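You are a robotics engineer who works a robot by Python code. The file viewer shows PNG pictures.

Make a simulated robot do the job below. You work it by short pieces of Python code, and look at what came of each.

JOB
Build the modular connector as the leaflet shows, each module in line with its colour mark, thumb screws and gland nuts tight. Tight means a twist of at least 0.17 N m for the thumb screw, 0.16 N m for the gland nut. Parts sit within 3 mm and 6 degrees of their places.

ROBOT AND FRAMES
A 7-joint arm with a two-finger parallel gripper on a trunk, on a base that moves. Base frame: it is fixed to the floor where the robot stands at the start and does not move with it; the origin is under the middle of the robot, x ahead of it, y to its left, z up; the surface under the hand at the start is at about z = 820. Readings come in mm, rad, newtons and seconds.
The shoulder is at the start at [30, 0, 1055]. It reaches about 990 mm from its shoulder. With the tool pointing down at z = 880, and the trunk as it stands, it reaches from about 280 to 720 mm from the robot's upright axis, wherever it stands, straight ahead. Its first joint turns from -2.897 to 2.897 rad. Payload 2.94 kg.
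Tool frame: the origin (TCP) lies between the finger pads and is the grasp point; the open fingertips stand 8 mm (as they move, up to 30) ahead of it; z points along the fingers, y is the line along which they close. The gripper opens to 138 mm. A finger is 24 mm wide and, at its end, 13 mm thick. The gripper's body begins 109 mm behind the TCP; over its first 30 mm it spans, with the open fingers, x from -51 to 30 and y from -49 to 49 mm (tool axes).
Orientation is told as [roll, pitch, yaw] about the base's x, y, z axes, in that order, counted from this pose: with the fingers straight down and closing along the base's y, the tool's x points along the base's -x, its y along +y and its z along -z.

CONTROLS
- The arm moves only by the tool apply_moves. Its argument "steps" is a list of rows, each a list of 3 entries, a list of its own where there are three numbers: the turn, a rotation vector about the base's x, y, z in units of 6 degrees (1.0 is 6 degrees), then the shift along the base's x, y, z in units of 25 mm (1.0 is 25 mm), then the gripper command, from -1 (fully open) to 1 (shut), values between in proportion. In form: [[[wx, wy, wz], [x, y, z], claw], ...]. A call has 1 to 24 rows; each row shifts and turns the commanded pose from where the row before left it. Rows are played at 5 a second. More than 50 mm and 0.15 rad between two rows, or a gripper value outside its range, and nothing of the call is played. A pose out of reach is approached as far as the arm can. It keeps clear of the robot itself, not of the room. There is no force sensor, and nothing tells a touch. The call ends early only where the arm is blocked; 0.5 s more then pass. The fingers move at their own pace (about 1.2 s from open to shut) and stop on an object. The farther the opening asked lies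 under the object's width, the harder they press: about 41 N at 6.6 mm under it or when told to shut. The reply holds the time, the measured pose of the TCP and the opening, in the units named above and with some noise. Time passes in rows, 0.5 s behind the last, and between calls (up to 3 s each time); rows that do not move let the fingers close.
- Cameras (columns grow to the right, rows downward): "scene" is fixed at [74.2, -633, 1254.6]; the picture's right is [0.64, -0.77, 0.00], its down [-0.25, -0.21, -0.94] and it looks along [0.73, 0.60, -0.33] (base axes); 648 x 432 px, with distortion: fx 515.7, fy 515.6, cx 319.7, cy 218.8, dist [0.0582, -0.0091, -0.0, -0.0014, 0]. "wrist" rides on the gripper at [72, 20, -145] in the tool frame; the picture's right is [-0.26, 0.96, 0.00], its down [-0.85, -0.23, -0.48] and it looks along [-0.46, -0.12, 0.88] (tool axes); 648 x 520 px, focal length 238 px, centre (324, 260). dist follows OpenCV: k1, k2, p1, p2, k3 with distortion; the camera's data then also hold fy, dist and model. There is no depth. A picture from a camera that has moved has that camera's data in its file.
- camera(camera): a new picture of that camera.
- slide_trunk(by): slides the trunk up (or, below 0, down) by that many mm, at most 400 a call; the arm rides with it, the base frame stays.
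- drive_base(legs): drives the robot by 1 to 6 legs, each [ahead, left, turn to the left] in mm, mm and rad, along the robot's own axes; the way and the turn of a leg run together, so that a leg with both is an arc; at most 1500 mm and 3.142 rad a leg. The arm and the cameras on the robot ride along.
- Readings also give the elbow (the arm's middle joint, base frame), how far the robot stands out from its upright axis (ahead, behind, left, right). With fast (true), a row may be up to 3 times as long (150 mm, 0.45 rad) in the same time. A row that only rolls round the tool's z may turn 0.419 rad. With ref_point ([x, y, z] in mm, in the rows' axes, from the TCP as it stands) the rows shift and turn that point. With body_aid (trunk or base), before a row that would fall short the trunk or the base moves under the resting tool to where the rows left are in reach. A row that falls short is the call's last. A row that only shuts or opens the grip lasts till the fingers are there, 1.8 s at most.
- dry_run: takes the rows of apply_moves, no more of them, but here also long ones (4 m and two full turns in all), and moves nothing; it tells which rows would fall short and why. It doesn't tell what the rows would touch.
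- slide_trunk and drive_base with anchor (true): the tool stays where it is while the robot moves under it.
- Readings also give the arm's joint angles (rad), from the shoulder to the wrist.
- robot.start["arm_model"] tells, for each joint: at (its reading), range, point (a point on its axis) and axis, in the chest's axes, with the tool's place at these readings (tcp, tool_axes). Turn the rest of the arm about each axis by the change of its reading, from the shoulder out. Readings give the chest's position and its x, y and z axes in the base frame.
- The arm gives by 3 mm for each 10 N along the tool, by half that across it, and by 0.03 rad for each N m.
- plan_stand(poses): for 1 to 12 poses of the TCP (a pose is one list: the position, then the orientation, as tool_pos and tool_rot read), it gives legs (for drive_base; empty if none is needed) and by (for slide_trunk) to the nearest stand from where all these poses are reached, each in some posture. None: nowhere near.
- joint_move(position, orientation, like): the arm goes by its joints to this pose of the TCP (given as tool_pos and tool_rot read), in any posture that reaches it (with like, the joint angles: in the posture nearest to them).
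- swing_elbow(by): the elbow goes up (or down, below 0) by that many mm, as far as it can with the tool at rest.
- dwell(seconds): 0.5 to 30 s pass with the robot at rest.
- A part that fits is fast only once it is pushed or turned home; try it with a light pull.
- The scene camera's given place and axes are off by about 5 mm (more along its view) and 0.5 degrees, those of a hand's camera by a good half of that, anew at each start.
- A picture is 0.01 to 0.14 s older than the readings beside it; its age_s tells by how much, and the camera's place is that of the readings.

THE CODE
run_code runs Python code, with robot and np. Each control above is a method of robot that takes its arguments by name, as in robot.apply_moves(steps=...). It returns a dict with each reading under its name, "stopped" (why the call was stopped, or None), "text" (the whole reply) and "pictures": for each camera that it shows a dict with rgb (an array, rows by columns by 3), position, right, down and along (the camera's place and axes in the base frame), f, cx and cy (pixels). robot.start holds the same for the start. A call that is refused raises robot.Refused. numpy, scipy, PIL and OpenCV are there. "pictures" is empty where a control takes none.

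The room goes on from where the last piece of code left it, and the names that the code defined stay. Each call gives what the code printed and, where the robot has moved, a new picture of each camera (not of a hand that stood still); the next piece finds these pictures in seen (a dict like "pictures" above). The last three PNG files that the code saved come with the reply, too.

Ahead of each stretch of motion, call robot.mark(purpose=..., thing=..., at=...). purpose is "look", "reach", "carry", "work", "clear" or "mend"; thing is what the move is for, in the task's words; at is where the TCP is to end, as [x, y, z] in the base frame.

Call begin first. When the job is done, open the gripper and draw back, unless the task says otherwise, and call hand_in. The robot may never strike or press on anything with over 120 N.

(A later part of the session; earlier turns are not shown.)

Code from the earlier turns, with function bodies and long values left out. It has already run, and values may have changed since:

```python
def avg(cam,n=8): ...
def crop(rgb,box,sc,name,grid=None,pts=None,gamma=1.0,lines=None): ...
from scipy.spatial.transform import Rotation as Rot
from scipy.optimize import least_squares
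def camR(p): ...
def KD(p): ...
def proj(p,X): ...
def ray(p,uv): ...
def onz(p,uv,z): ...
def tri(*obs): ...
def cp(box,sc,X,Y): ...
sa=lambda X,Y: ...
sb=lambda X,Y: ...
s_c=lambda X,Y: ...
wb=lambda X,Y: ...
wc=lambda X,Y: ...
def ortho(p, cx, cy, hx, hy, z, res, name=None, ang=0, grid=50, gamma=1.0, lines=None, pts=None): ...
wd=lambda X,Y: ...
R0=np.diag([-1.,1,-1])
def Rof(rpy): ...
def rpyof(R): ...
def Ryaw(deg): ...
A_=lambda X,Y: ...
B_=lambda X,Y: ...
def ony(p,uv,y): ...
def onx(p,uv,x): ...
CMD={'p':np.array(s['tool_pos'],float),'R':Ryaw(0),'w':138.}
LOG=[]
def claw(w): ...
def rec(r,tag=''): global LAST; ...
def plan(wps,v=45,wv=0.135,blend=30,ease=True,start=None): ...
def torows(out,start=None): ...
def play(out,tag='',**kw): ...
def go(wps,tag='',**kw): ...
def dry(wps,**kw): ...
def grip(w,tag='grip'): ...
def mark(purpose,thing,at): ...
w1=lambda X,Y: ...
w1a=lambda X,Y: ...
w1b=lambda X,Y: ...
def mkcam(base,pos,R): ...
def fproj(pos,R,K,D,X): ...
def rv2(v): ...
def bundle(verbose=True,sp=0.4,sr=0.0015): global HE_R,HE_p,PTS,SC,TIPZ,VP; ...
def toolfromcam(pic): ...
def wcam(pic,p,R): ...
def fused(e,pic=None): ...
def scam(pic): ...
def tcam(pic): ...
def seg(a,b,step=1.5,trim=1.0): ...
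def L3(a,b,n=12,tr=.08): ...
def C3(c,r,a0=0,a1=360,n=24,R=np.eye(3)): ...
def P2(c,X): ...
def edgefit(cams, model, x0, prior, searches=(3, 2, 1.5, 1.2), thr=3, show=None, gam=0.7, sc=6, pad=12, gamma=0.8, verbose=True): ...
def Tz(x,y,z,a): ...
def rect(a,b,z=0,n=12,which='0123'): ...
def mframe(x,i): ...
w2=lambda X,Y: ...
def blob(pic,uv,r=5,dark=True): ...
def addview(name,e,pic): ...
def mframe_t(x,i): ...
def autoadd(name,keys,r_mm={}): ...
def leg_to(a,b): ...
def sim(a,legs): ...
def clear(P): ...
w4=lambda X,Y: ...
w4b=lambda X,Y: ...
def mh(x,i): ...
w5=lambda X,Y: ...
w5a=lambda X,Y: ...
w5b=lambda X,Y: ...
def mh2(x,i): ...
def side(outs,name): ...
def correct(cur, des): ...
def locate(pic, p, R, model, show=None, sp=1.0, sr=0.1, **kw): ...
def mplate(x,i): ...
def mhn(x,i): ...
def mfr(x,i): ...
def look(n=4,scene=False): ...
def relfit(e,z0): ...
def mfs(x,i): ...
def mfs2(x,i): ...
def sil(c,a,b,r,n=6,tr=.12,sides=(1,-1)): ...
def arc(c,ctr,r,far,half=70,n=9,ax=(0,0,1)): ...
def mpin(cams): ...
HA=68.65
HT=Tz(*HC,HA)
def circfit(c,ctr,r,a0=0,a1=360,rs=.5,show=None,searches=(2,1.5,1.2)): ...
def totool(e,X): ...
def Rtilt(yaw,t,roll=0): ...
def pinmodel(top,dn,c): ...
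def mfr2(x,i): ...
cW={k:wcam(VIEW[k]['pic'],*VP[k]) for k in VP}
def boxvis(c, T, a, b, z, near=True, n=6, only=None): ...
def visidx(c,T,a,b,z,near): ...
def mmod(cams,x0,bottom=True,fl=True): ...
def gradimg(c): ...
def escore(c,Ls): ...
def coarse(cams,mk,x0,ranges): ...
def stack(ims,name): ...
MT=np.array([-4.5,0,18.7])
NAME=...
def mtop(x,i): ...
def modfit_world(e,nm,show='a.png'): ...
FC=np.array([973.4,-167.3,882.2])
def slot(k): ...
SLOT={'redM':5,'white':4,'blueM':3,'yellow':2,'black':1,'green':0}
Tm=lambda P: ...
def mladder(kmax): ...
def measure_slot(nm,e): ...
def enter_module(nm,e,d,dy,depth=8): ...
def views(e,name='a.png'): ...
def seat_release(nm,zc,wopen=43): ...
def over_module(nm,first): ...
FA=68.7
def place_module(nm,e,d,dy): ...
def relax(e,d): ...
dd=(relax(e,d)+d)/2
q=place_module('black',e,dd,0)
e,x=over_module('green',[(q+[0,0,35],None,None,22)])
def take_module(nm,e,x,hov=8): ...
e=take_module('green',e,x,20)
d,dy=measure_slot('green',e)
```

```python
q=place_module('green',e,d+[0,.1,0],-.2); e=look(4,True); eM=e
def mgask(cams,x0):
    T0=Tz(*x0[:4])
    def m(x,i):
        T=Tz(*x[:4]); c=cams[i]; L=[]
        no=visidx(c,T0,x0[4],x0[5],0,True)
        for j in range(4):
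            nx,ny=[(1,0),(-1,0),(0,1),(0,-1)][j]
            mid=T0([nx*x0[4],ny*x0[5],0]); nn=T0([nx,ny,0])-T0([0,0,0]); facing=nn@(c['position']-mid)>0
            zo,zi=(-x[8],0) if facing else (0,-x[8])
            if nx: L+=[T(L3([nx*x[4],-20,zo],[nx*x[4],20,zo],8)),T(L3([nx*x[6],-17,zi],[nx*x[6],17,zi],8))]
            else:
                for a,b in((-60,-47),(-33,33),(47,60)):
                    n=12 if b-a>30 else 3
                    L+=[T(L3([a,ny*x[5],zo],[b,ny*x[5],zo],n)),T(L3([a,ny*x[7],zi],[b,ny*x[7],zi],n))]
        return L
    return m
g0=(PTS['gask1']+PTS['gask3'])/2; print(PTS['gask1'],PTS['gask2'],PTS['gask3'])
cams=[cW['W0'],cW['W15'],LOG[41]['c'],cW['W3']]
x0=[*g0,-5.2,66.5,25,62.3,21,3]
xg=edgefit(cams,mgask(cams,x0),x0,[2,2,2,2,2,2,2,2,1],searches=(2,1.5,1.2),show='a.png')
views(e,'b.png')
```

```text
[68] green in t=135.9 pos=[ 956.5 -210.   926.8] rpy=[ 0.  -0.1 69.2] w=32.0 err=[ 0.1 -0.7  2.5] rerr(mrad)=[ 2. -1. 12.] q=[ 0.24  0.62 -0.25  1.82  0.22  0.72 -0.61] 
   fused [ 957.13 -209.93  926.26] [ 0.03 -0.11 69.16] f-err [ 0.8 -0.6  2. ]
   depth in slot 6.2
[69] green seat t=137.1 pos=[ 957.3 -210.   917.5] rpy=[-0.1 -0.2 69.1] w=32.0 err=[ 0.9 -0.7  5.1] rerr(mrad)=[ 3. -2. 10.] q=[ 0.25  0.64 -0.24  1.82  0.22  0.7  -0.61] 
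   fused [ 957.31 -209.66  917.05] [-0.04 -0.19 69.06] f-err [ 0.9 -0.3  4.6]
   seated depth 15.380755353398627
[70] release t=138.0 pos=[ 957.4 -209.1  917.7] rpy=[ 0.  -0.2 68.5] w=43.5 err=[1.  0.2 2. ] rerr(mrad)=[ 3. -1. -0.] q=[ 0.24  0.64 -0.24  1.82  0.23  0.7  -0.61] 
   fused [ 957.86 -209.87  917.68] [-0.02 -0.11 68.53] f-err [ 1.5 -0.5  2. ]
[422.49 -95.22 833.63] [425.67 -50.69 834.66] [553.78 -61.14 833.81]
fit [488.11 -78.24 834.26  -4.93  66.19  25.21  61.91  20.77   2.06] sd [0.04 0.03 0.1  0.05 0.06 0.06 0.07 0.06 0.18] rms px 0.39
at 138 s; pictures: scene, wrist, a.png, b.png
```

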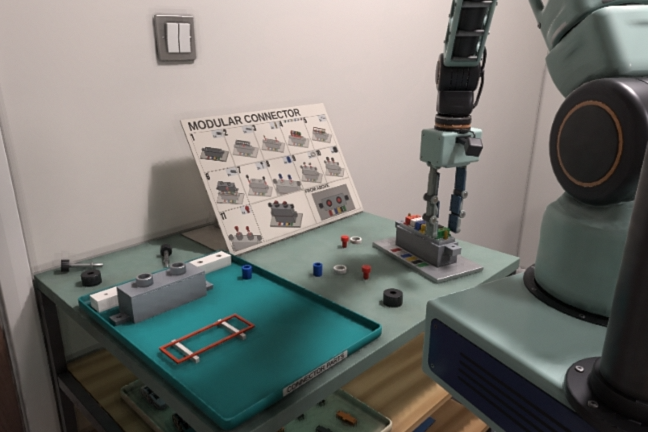

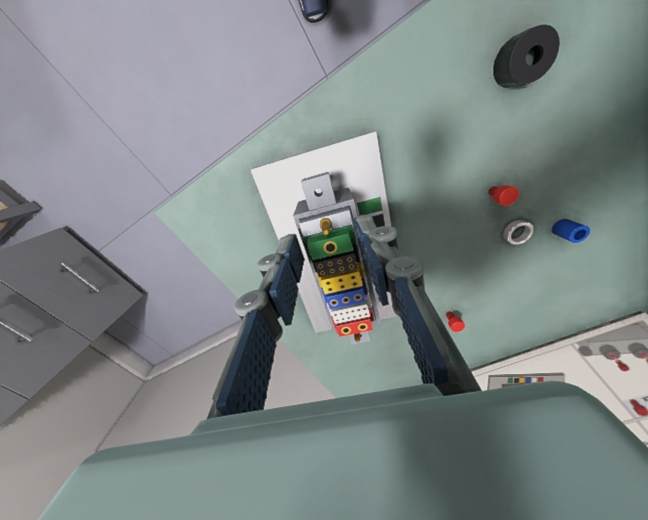

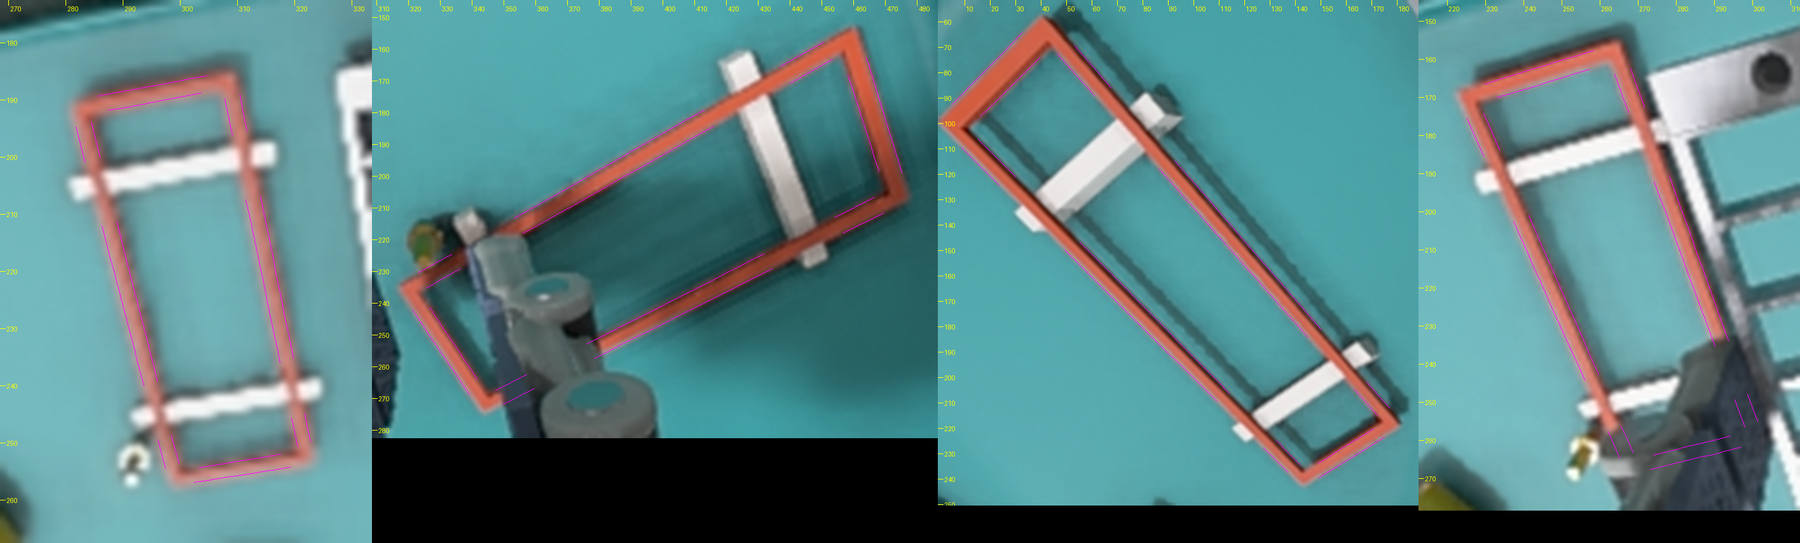

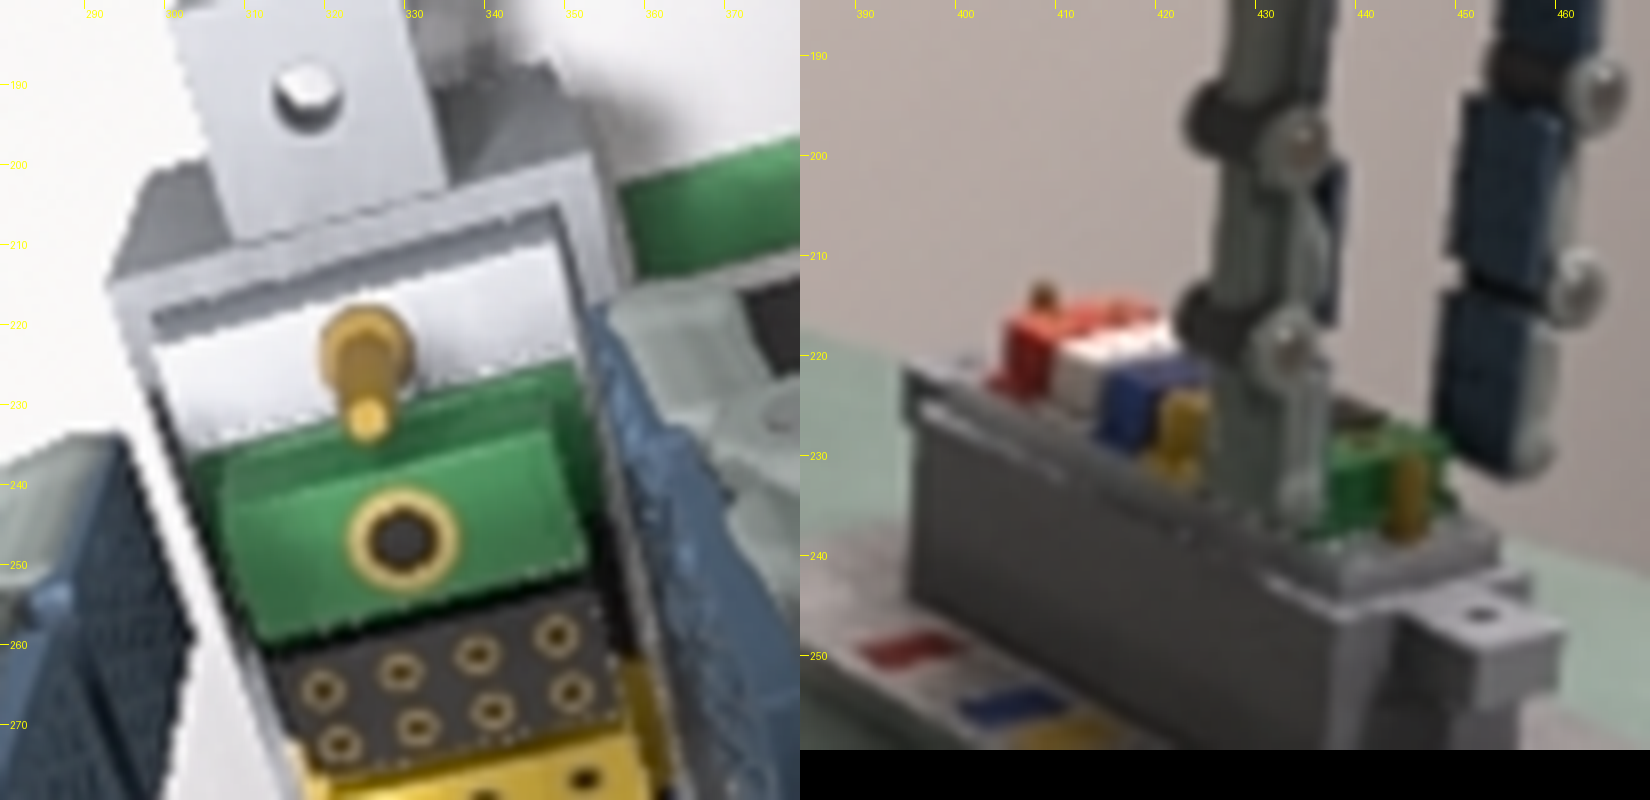

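```python
Rg=Ryaw(-4.9); GT=np.array([0,0,24.]); pg=xg[:3]-Rg@GT
mark('reach','gasket',pg)
e=go([(q+[0,0,38],None,None,22),(pg+[30,-8,75],Rg,62),(pg+[0,0,20],None,None,22)],'over gasket'); e=look(4,True)
def mgask1(x,i,e=None):
    return mgask([e['c']],x0)(x,0)
def mgs(c,x0,ends=(0,1),segs=((-60,-47),(-33,-22),(22,33),(47,60))):
    T0=Tz(*x0[:4])
    def m(x,i):
        T=Tz(*x[:4]); L=[]
        for j in range(4):
            nx,ny=[(1,0),(-1,0),(0,1),(0,-1)][j]
            mid=T0([nx*64,ny*23,0]); nn=T0([nx,ny,0])-T0([0,0,0]); facing=nn@(c['position']-mid)>0
            zo,zi=(-x[8],0) if facing else (0,-x[8])
            if nx:
                if j in ends: L+=[T(L3([nx*x[4],-20,zo],[nx*x[4],20,zo],10)),T(L3([nx*x[6],-17,zi],[nx*x[6],17,zi],10))]
            else:
                for a,b in segs: L+=[T(L3([a,ny*x[5],zo],[b,ny*x[5],zo],4)),T(L3([a,ny*x[7],zi],[b,ny*x[7],zi],4))]
        return L
    return m
x=edgefit([e['c']],mgs(e['c'],xg,segs=((-60,-47),(-33,-20),(47,60))),xg,[2,2,1,2,.1,.2,.1,.2,1],searches=(2.5,1.5,1.2),show='a.png'); print(totool(e,x[:3]))
crop(e['S'],(385,195,470,270),10,'b.png',10)
```

```text
[71] over gasket t=141.9 pos=[489.3 -78.8 880.6] rpy=[-0.2 -0.4 -4.8] w=61.7 err=[ 1.2 -0.6  2.3] rerr(mrad)=[-4. -7.  3.] q=[-0.95  0.75 -0.43  1.82  0.47  0.68  1.53] 
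   fused [488.38 -78.11 880.97] [-0.18 -0.39 -4.8 ] f-err [0.3 0.1 2.7]
fit [486.86 -78.49 835.11  -4.92  66.2   25.07  61.92  20.91  -0.51] sd [0.1  0.06 0.29 0.06 0.08 0.07 0.08 0.07 0.27] rms px 0.26
[ 1.79 -0.37 45.85]
at 142 s; pictures: scene, wrist, a.png, b.png
```

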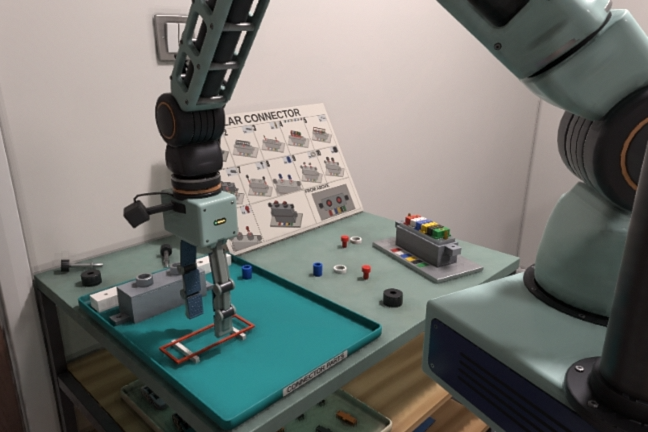

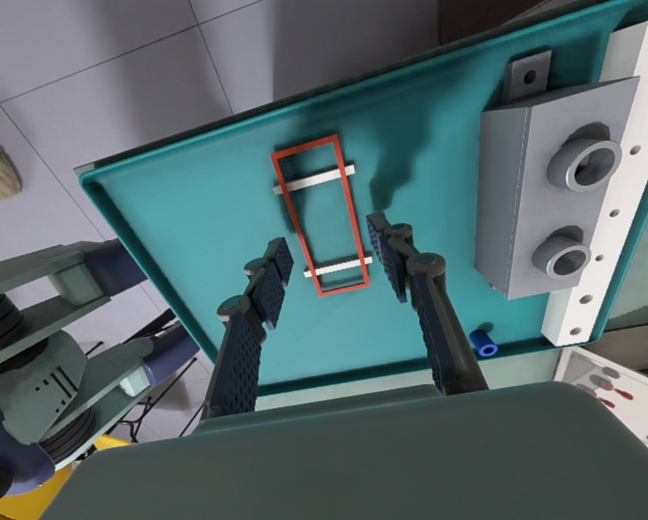

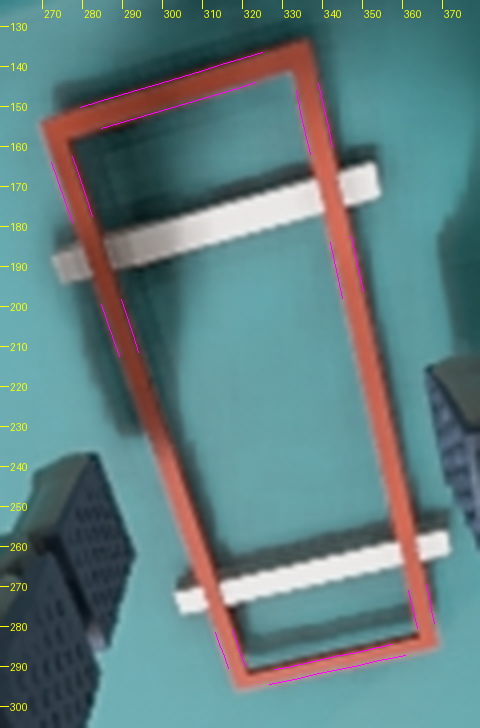

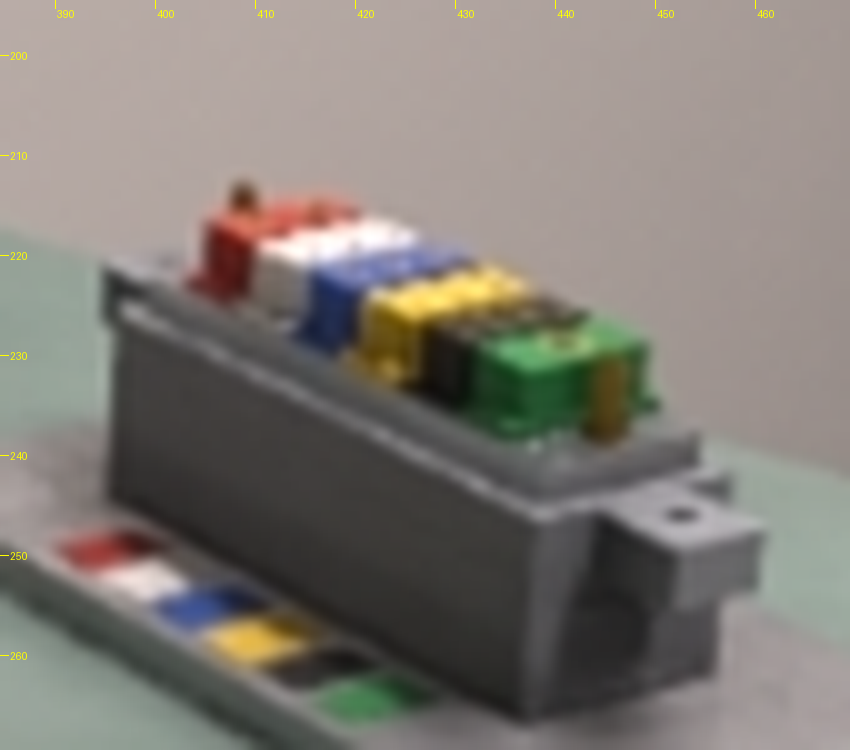

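```python
p=CMD['p']+e['fR']@[1.2,-.4,0]; p[2]=CMD['p'][2]-22.3; R=CMD['R']
out=plan([(p,R,60,12)])+[(p,R,41)]*3
g=play(out,'grip gasket'); g=look(4,True); eg=g
crop(g['S'],(185,300,260,360),14,'b.png',10)
tc=tcam(g['W'])
def tflip(c):
    # the tool's camera, in a frame with z flipped and x flipped (so that it reads like the world at yaw 0)
    return mkcam(c,R0@c['position'],camR(c)@R0.T)
tf=tflip(tc)
xg0=[0,0,-24,0,66.2,25.1,61.95,20.85,0.5]
xgt=edgefit([tf],mgs(tf,xg0,segs=((-60,-47),(-33,-20),(50,60))),xg0,[2,2,1,2,.1,.1,.1,.1,1],searches=(2.5,1.5,1.2),show='a.png')
```

```text
[72] grip gasket t=144.5 pos=[487.3 -80.1 858.6] rpy=[-0.2 -0.4 -4.8] w=49.9 err=[ 0.4 -1.6  2.6] rerr(mrad)=[-4. -7.  3.] q=[-0.93  0.79 -0.41  1.83  0.49  0.63  1.52] 
   fused [487.3  -79.85 857.95] [-0.23 -0.36 -4.77] f-err [ 0.4 -1.3  2. ]
fit [  0.13   0.11 -23.89   0.48  66.27  25.09  61.79  21.02  -0.65] sd [0.13 0.06 0.3  0.06 0.11 0.06 0.12 0.07 0.23] rms px 0.28
at 145 s; pictures: scene, wrist, b.png, a.png
```

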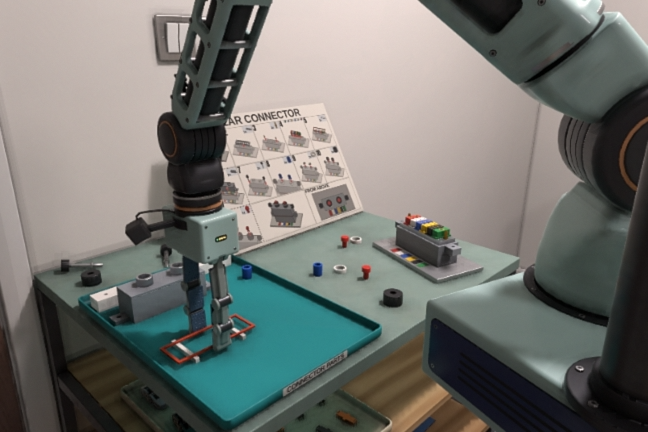

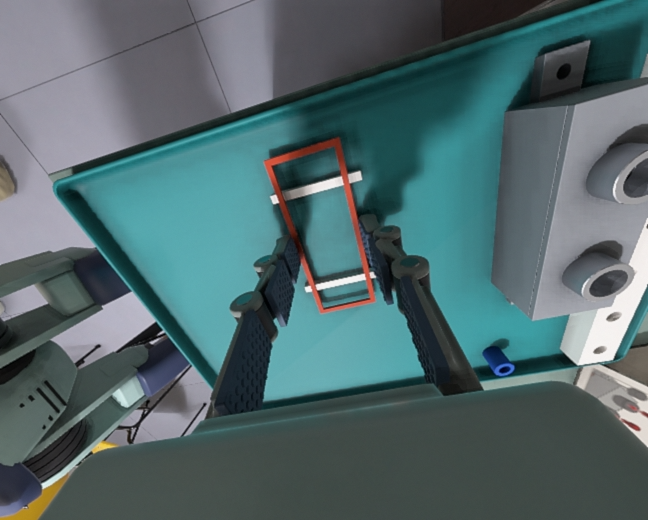

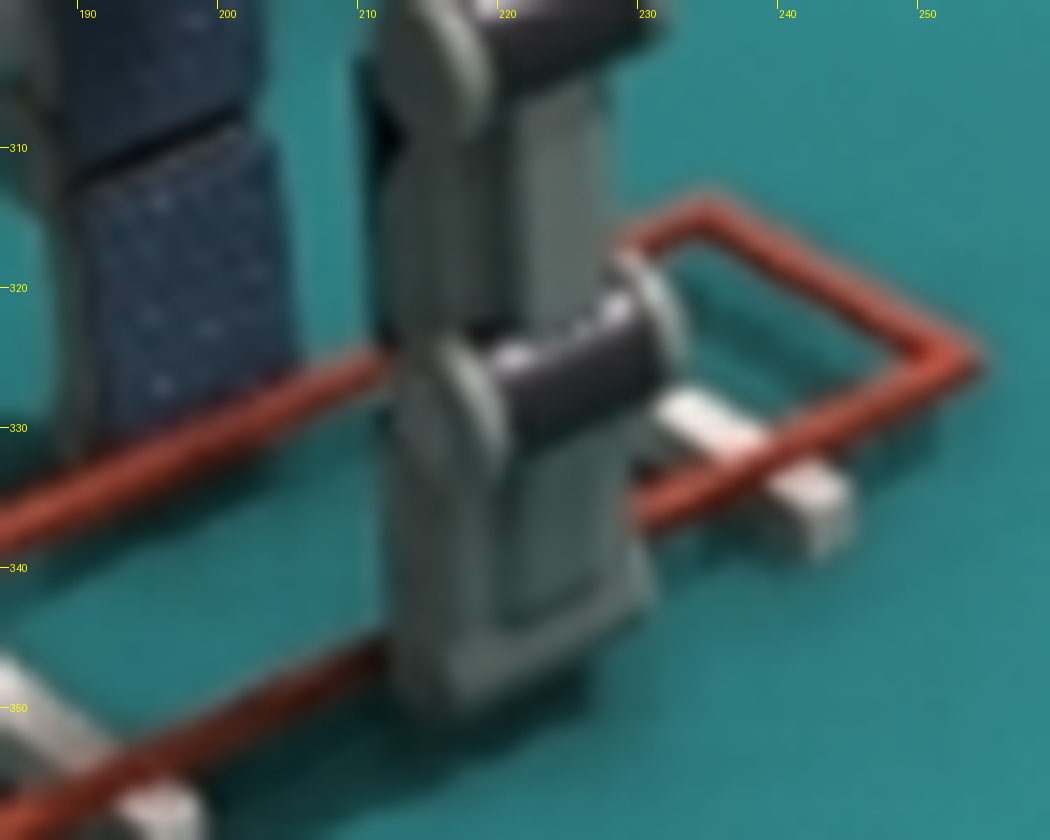

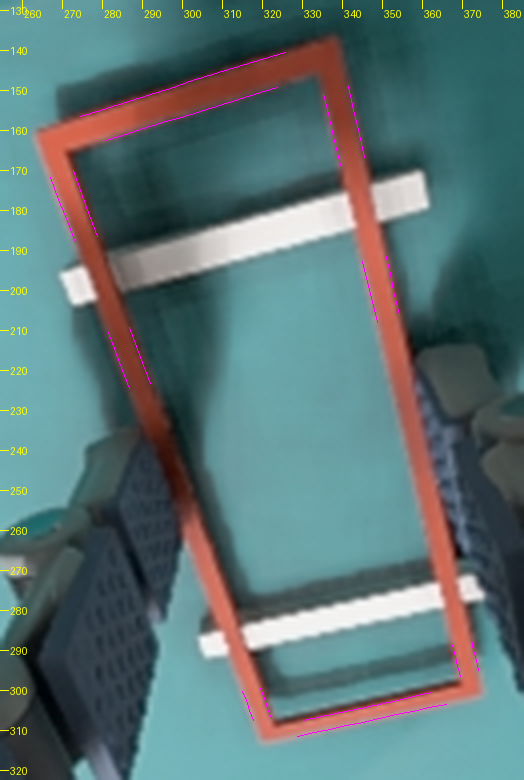

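```python
Rs=Rof(np.radians([0,0,68.7])); pd=np.array([973.3-.5,-166.8+.8,917.])
mark('carry','gasket',pd-[0,0,15])
p=CMD['p']
e=go([(p+[0,0,45],None,None,20),(p+[60,-10,90],Ryaw(10),None),(pd+[-12,2,40],Rs,None),(pd+[0,0,18],None,None,20),(pd,None,None,9)],'gasket over frame'); e=look(6,True)
tf=tflip(tcam(e['W']))
xgt=edgefit([tf],mgs(tf,xg0,segs=((-60,-47),(-33,-20),(50,60))),xgt,[2,2,.3,2,.1,.1,.1,.1,1],searches=(1.5,1.2),show='a.png')
crop(e['W'],(250,100,400,335),5,'b.png',10)
crop(e['S'],(385,195,470,270),10,'c.png',10)
```

```text
[73] gasket over frame t=148.6 pos=[ 973.1 -165.7  918.6] rpy=[-0.2 -0.5 69. ] w=49.9 err=[0.3 0.3 1.6] rerr(mrad)=[ 6. -7.  5.] q=[ 0.23  0.72 -0.23  1.67  0.21  0.78 -0.55] 
   fused [ 972.31 -165.84  918.37] [-0.22 -0.5  68.94] f-err [-0.5  0.2  1.4]
fit [ -0.01   0.32 -24.13   0.56  66.14  24.97  62.01  20.84  -0.64] sd [0.14 0.06 0.32 0.05 0.13 0.08 0.14 0.07 0.23] rms px 0.28
at 149 s; pictures: scene, wrist, a.png, b.png, c.png
```

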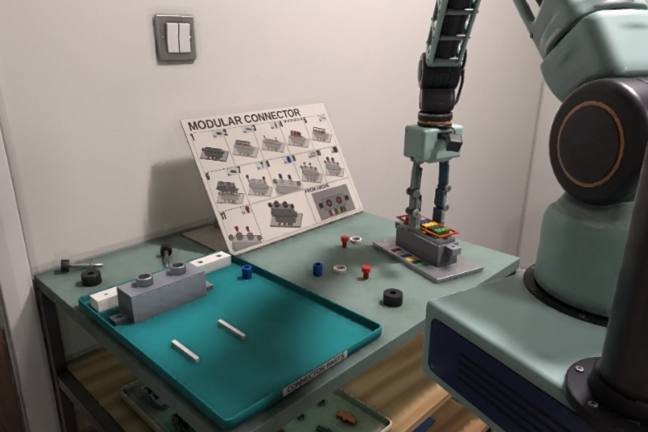

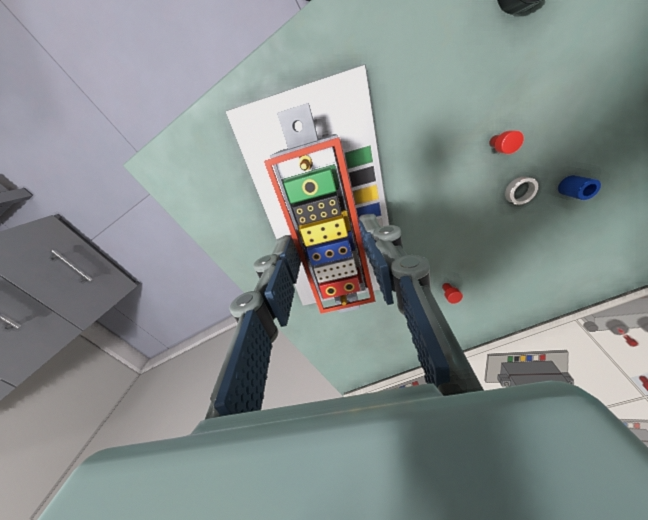

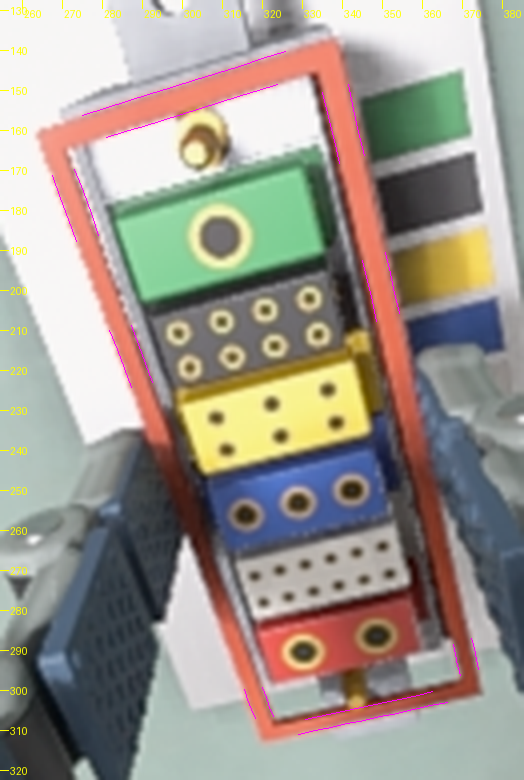

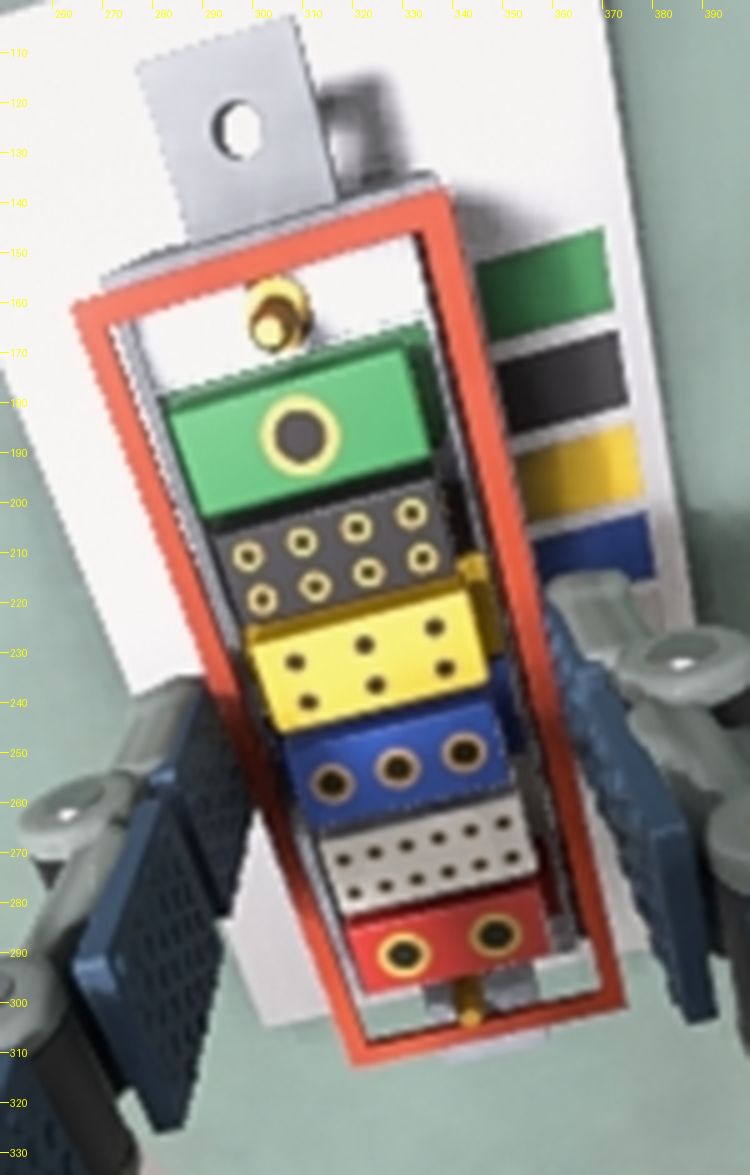

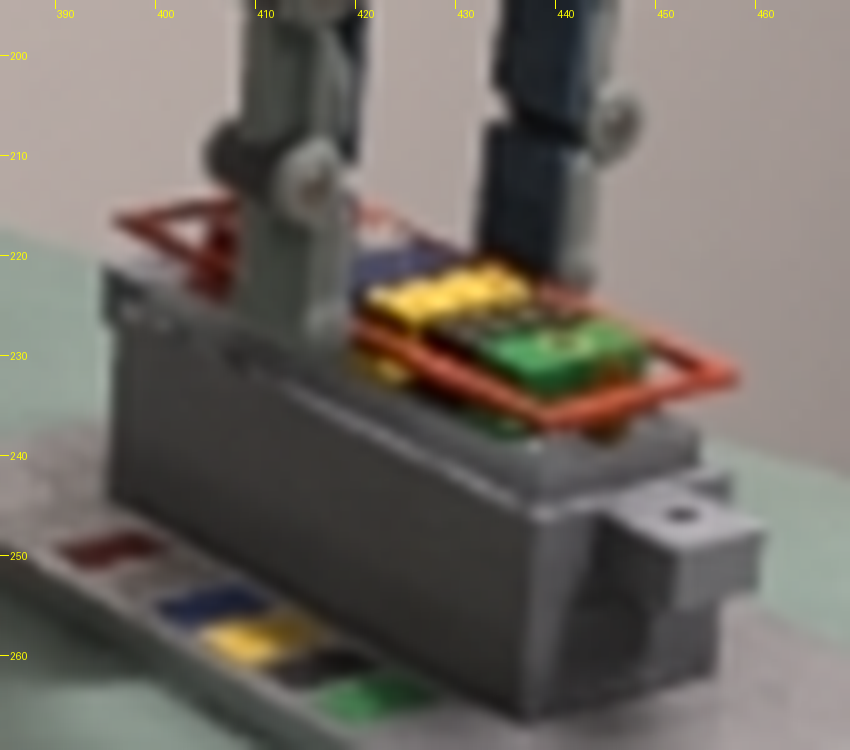

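```python
b_=lambda X,Y:cp((250,100),5,X,Y); W=e['W']; c=e['c']
U={0:blob(W,b_(300,436),5),3:blob(W,b_(399,768),3),5:(blob(W,b_(404,955),3)+blob(W,b_(496,935),3))/2,2:(blob(W,b_(365,645),3)+blob(W,b_(376,685),3))/2}
def ff(x): return np.ravel([P2(c,Tz(*x)([(k-2.5)*17,0,0]))[0]-u for k,u in U.items()])
so=least_squares(lambda x:np.r_[ff(x)/.3,(x[2]-897.2)/.6],[973.3,-166.8,897,68.7]); print(so.x,ff(so.x))
col=circfit(c,Tz(*FC,FA)([-56.2,0,2.2])+[-.8,0,0],5,HA+200,HA+330); er=circfit(c,HT([-78.1,0,0])+[-.6,.7,0],3.0)
ax=np.array([np.cos(np.radians(68.7)),np.sin(np.radians(68.7)),0]); lat=np.array([-ax[1],ax[0],0])
gc=e['fp']+e['fR']@(R0@xgt[:3]); print('gasket',gc,'yaw',np.degrees(rpyof(e['fR'])[2])+xgt[3])
for nm,P in (('mods',so.x[:3]),('collar',col+56.2*ax),('ear',er+78.1*ax)): print(nm,P,(P-gc)@ax,(P-gc)@lat)
x=edgefit([c],lambda x,i:[Tz(*x)(l) for l in [L3([-60,20.4,0],[-51,20.4,0],6),L3([-60,-20.4,0],[-51,-20.4,0],6),L3([50,20.4,0],[60,20.4,0],4)]],[*so.x[:2],882.2,68.7],[1,1,.01,.5],searches=(1.5,1.2),show='a.png'); print((x[:3]-gc)@lat)
```

```text
[ 973.12 -166.3   897.87   69.02] [ 0.17  0.09  0.08 -0.31 -0.   -0.28 -0.26  0.39]
fit [ 952.51 -219.      4.48] sd [0.36 0.21 0.28] rms px 0.29
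fit [ 943.73 -239.18    2.78] sd [0.08 0.08 0.05] rms px 0.29
gasket [ 972.16 -165.57  894.24] yaw 69.50319740100537
mods [ 973.12 -166.3   897.87] -0.3386208844428205 -1.159887802868976
collar [ 972.93 -166.64  884.4 ] -0.7169888677464713 -1.0998727585778407
ear [ 972.1  -166.41  873.6 ] -0.8090243136061626 -0.24850423996183935
fit [ 973.04 -166.27  882.2    69.22] sd [0.37 0.94 0.01 0.1 ] rms px 0.23
-1.0684012936943836
at 149 s; pictures: a.png
```

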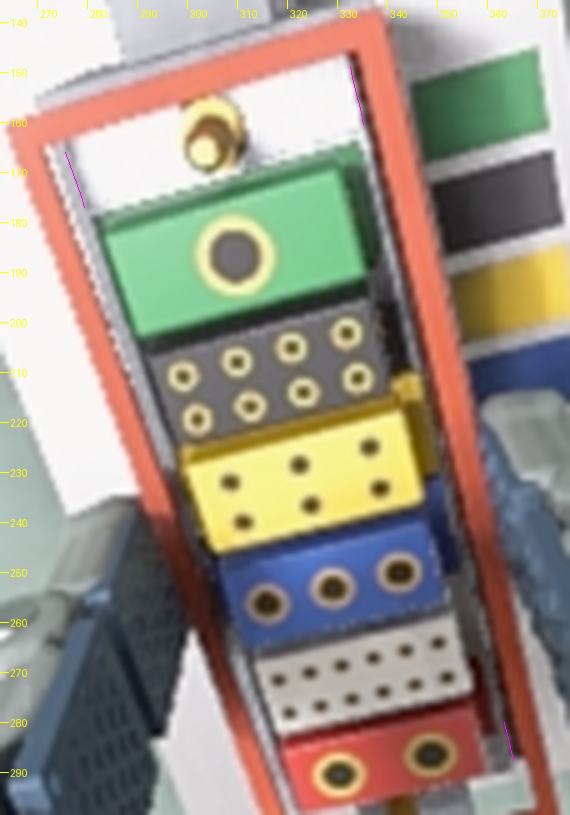

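```python
def gasket_off(e,show=True):
    c=e['c'];W=e['W']; T=Tz(*FC[:2],897.4,69)
    pr=lambda P:P2(c,T(P))[0]
    off=blob(W,pr([-42.5,0,0]),6)-pr([-42.5,0,0])
    U={0:blob(W,pr([-42.5,0,0])+off,5),3:blob(W,pr([8.5,0,0])+off,3),5:(blob(W,pr([42.5,7.5,0])+off,3)+blob(W,pr([42.5,-7.5,0])+off,3))/2}
    ff=lambda x:np.ravel([P2(c,Tz(*x)([(k-2.5)*17,0,0]))[0]-u for k,u in U.items()])
    so=least_squares(lambda x:np.r_[ff(x)/.3,(x[2]-897.4)/.6],[973.3,-166.8,897,68.7])
    tf=tflip(tcam(W)); xg_=edgefit([tf],mgs(tf,xg0,segs=((-60,-47),(-33,-20),(50,60))),xgt,[2,2,.3,2,.1,.1,.1,.1,1],searches=(1.5,1.2),show='a.png')
    gc=e['fp']+e['fR']@(R0@xg_[:3]); gy=np.degrees(rpyof(e['fR'])[2])+xg_[3]
    print('mods',so.x,ff(so.x),'gasket',gc,gy,'along',(so.x[:3]-gc)@ax,'lat',(so.x[:3]-gc)@lat,'dyaw',so.x[3]-gy); return so.x[:3]-gc,so.x[3]-gy
p=CMD['p']-.55*ax-1.1*lat+[0,0,-6]; R=rv2([0,0,np.radians(-.4)])@CMD['R']
e=go([(p,R,None,4)],'gasket near'); e=look(6,True); d,dy=gasket_off(e)
```

```text
[74] gasket near t=149.6 pos=[ 974.4 -166.3  913.6] rpy=[ 0.  -0.1 68.5] w=49.9 err=[0.8 0.6 2.6] rerr(mrad)=[ 2. -1.  3.] q=[ 0.23  0.73 -0.23  1.66  0.21  0.78 -0.55] 
   fused [ 974.71 -165.96  913.79] [-0.01 -0.13 68.48] f-err [1.1 0.9 2.8]
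fit [ -0.02   0.22 -24.09   0.56  66.13  24.9   62.13  20.6   -0.56] sd [0.09 0.06 0.2  0.06 0.08 0.06 0.1  0.08 0.22] rms px 0.31
mods [ 974.37 -166.16  898.25   68.91] [ 0.09  0.3  -0.06 -0.22 -0.04 -0.22] gasket [ 974.53 -165.85  889.7 ] 69.04697107003184 along -0.34345488976562594 lat 0.028557336924402585 dyaw -0.14135024152564313
at 150 s; pictures: scene, wrist, a.png
```

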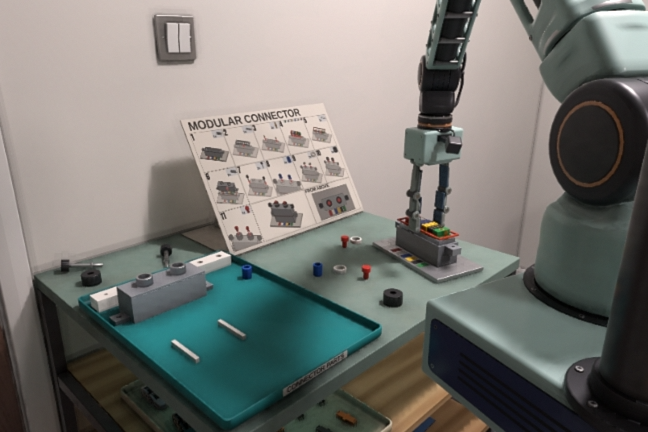

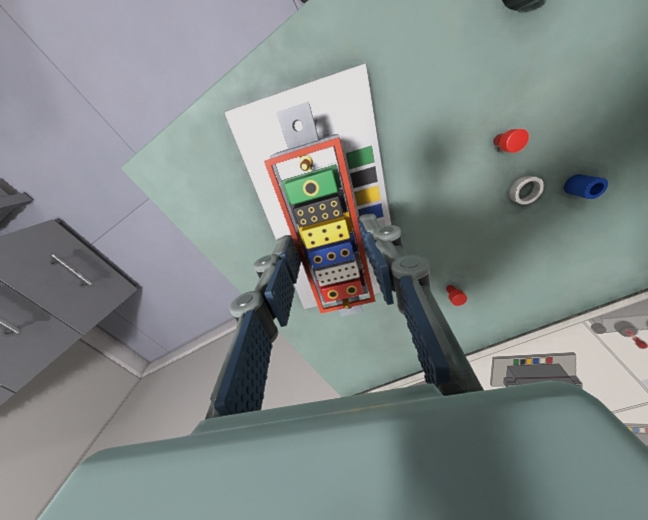

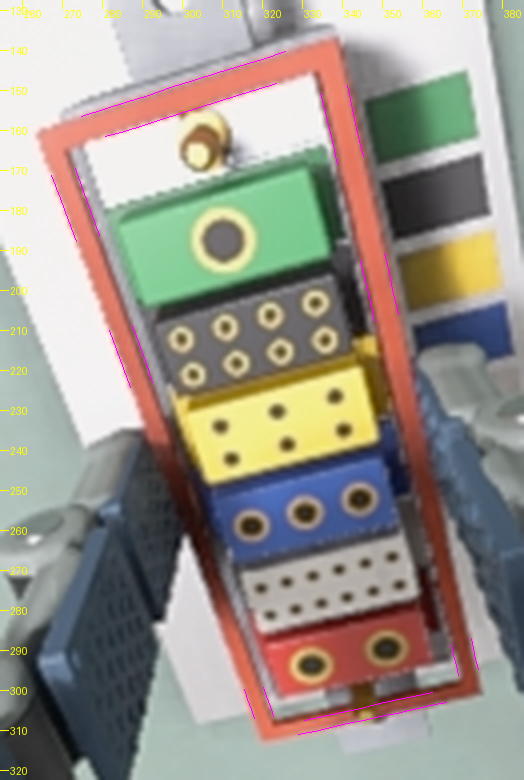

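```python
p=CMD['p']-.35*ax+[0,0,-12]; R=rv2([0,0,np.radians(-.1)])@CMD['R']
e=go([(p,R,None,3)],'gasket down'); e=look(6,True); d,dy=gasket_off(e)
crop(e['S'],(385,195,470,270),12,'c.png',10)
```

```text
[75] gasket down t=150.9 pos=[ 972.9 -166.9  903.6] rpy=[ 0.1 -0.1 68.5] w=49.9 err=[-0.6  0.3  4.6] rerr(mrad)=[2. 0. 5.] q=[ 0.24  0.75 -0.22  1.66  0.22  0.76 -0.55] 
   fused [ 973.43 -166.9   903.04] [ 0.09 -0.11 68.43] f-err [-0.1  0.3  4. ]
fit [  0.1    0.26 -24.37   0.62  66.19  24.96  61.35  20.82  -1.01] sd [0.12 0.05 0.26 0.06 0.1  0.05 0.13 0.07 0.37] rms px 0.38
mods [ 973.11 -166.34  897.81   68.87] [-0.01  0.13  0.11 -0.1  -0.11 -0.09] gasket [ 973.21 -166.65  878.67] 69.05342608559468 along 0.2592631774397661 lat 0.20084262993407392 dyaw -0.18286274575139316
at 151 s; pictures: scene, wrist, a.png, c.png
```

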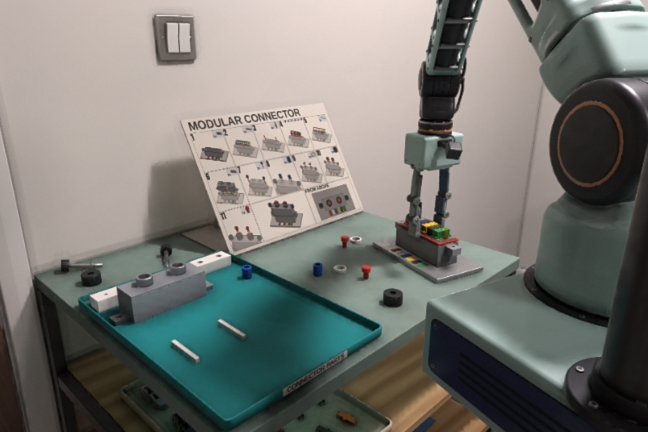

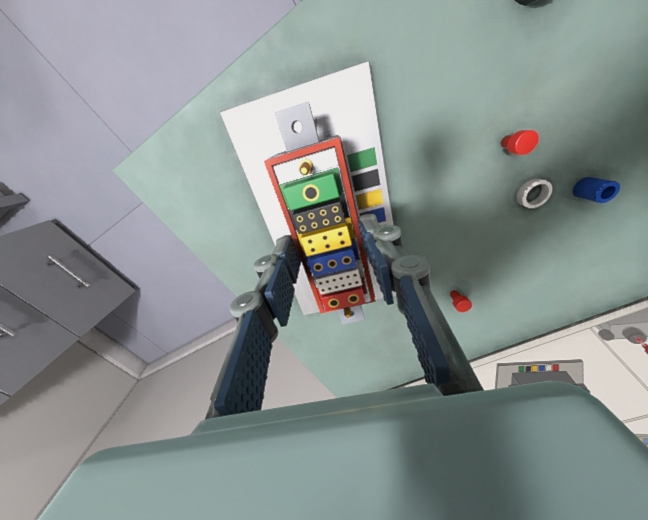

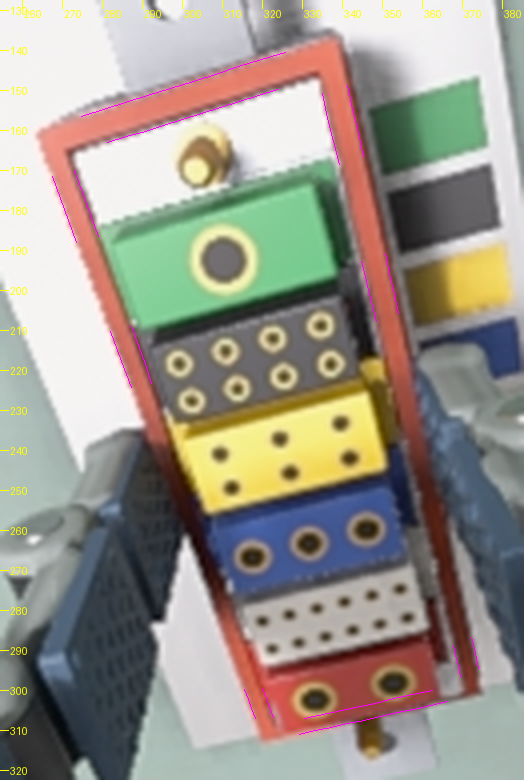

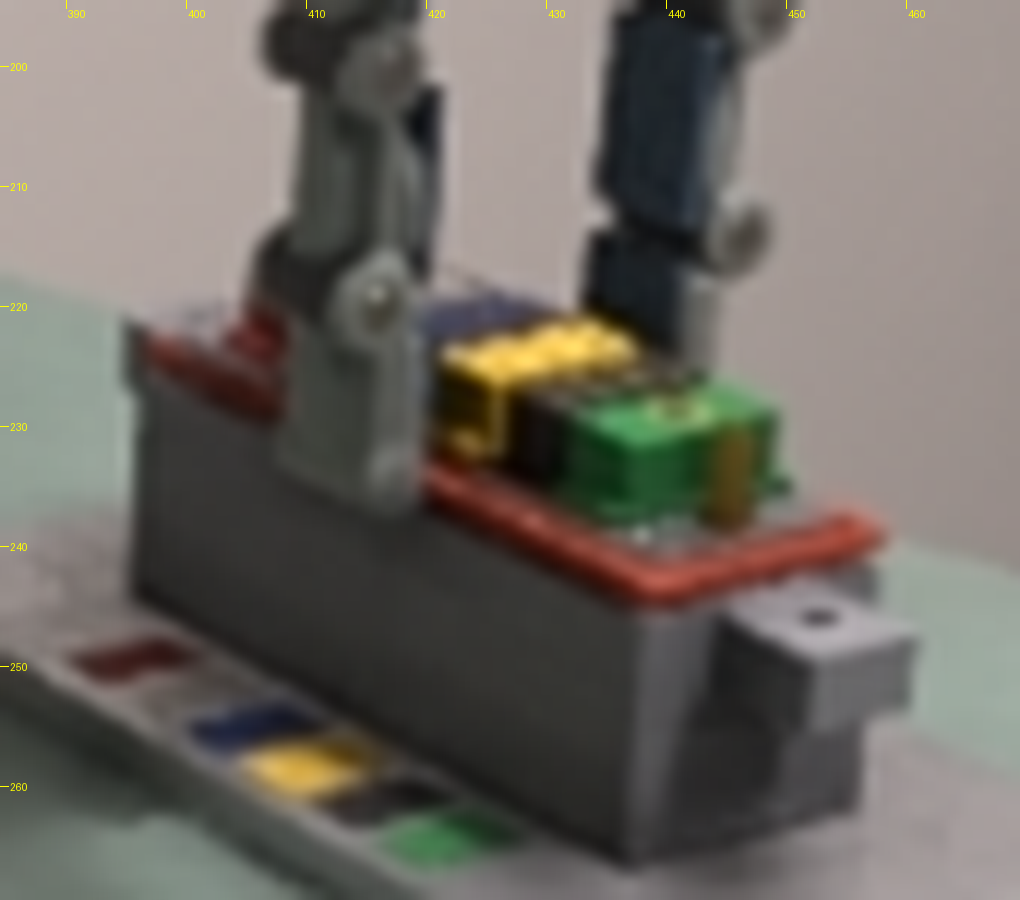

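```python
p=CMD['p']+[0,0,1]
mark('clear','gasket',p+[0,0,45])
e=play([(p,CMD['R'],64)]*3,'release'); e=look(6,True)
side([crop(x['S'],(385,205,470,260),10,None,10) for x in (LOG[75],e)],'a.png')
crop(e['W'],(250,100,400,335),5,'b.png',10)
# hood from earlier views
def mhood(cams):
    def m(x,i):
        T=Tz(*x[:4]); c=cams[i]; L=[]
        L+=[T(l) for l in rect(x[4],x[5],which=WH[i])]
        for sg in GL[i]: L+=[T(C3([sg*x[6],0,x[7]],x[8],n=24)),T(C3([sg*x[6],0,x[7]],x[9],n=20))]
        for sg in EA[i]: L+=[T(C3([sg*x[10],0,-x[11]],x[12],n=14))]
        for j in BO[i]: L+=boxvis(c,T,x[4],x[5],-x[13],None,only=[j])
        return L
    return m
cams=[cW['W0'],cW['W3'],LOG[71]['c'],LOG[41]['c'],SC]
WH=['0123','0123','123','3','012'];GL=[(1,-1),(1,-1),(1,-1),(1,),()];EA=[(-1,),(-1,),(-1,),(1,),()];BO=[(),(3,),(3,),(),(3,)]
g=(PTS['gland1']+PTS['gland2'])/2; print(PTS['gland1'],PTS['gland2'],PTS['hood c1'],PTS['hood ear1'])
x0=[g[0],g[1],PTS['hood c1'][2],-5.5,66.3,25,30,14,12.5,8.5,78,39,3.5,47]
xo=edgefit(cams,mhood(cams),x0,[2,2,2,2]+[3]*10,searches=(3,2,1.5,1.2),show='c.png')
```

```text
[76] release t=151.6 pos=[ 974.4 -168.2  903. ] rpy=[ 0.2 -0.1 68.6] w=63.7 err=[ 0.9 -1.   3. ] rerr(mrad)=[3. 3. 7.] q=[ 0.24  0.75 -0.22  1.66  0.22  0.76 -0.55] 
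   fused [ 974.61 -168.46  901.92] [ 0.2  -0.14 68.47] f-err [ 1.1 -1.2  1.9]
[482.83  72.52 886.79] [542.51  66.57 887.1 ] [445.68  50.95 871.87] [435.78  76.62 833.2 ]
fit [513.33  70.17 872.43  -4.97  66.26  25.01  30.18  14.23  12.8    9.06  78.36  39.69   3.21  47.26] sd [0.03 0.03 0.06 0.04 0.04 0.03 0.03 0.06 0.03 0.03 0.1  0.16 0.07 0.2 ] rms px 0.36
at 152 s; pictures: scene, wrist, a.png, b.png, c.png
```

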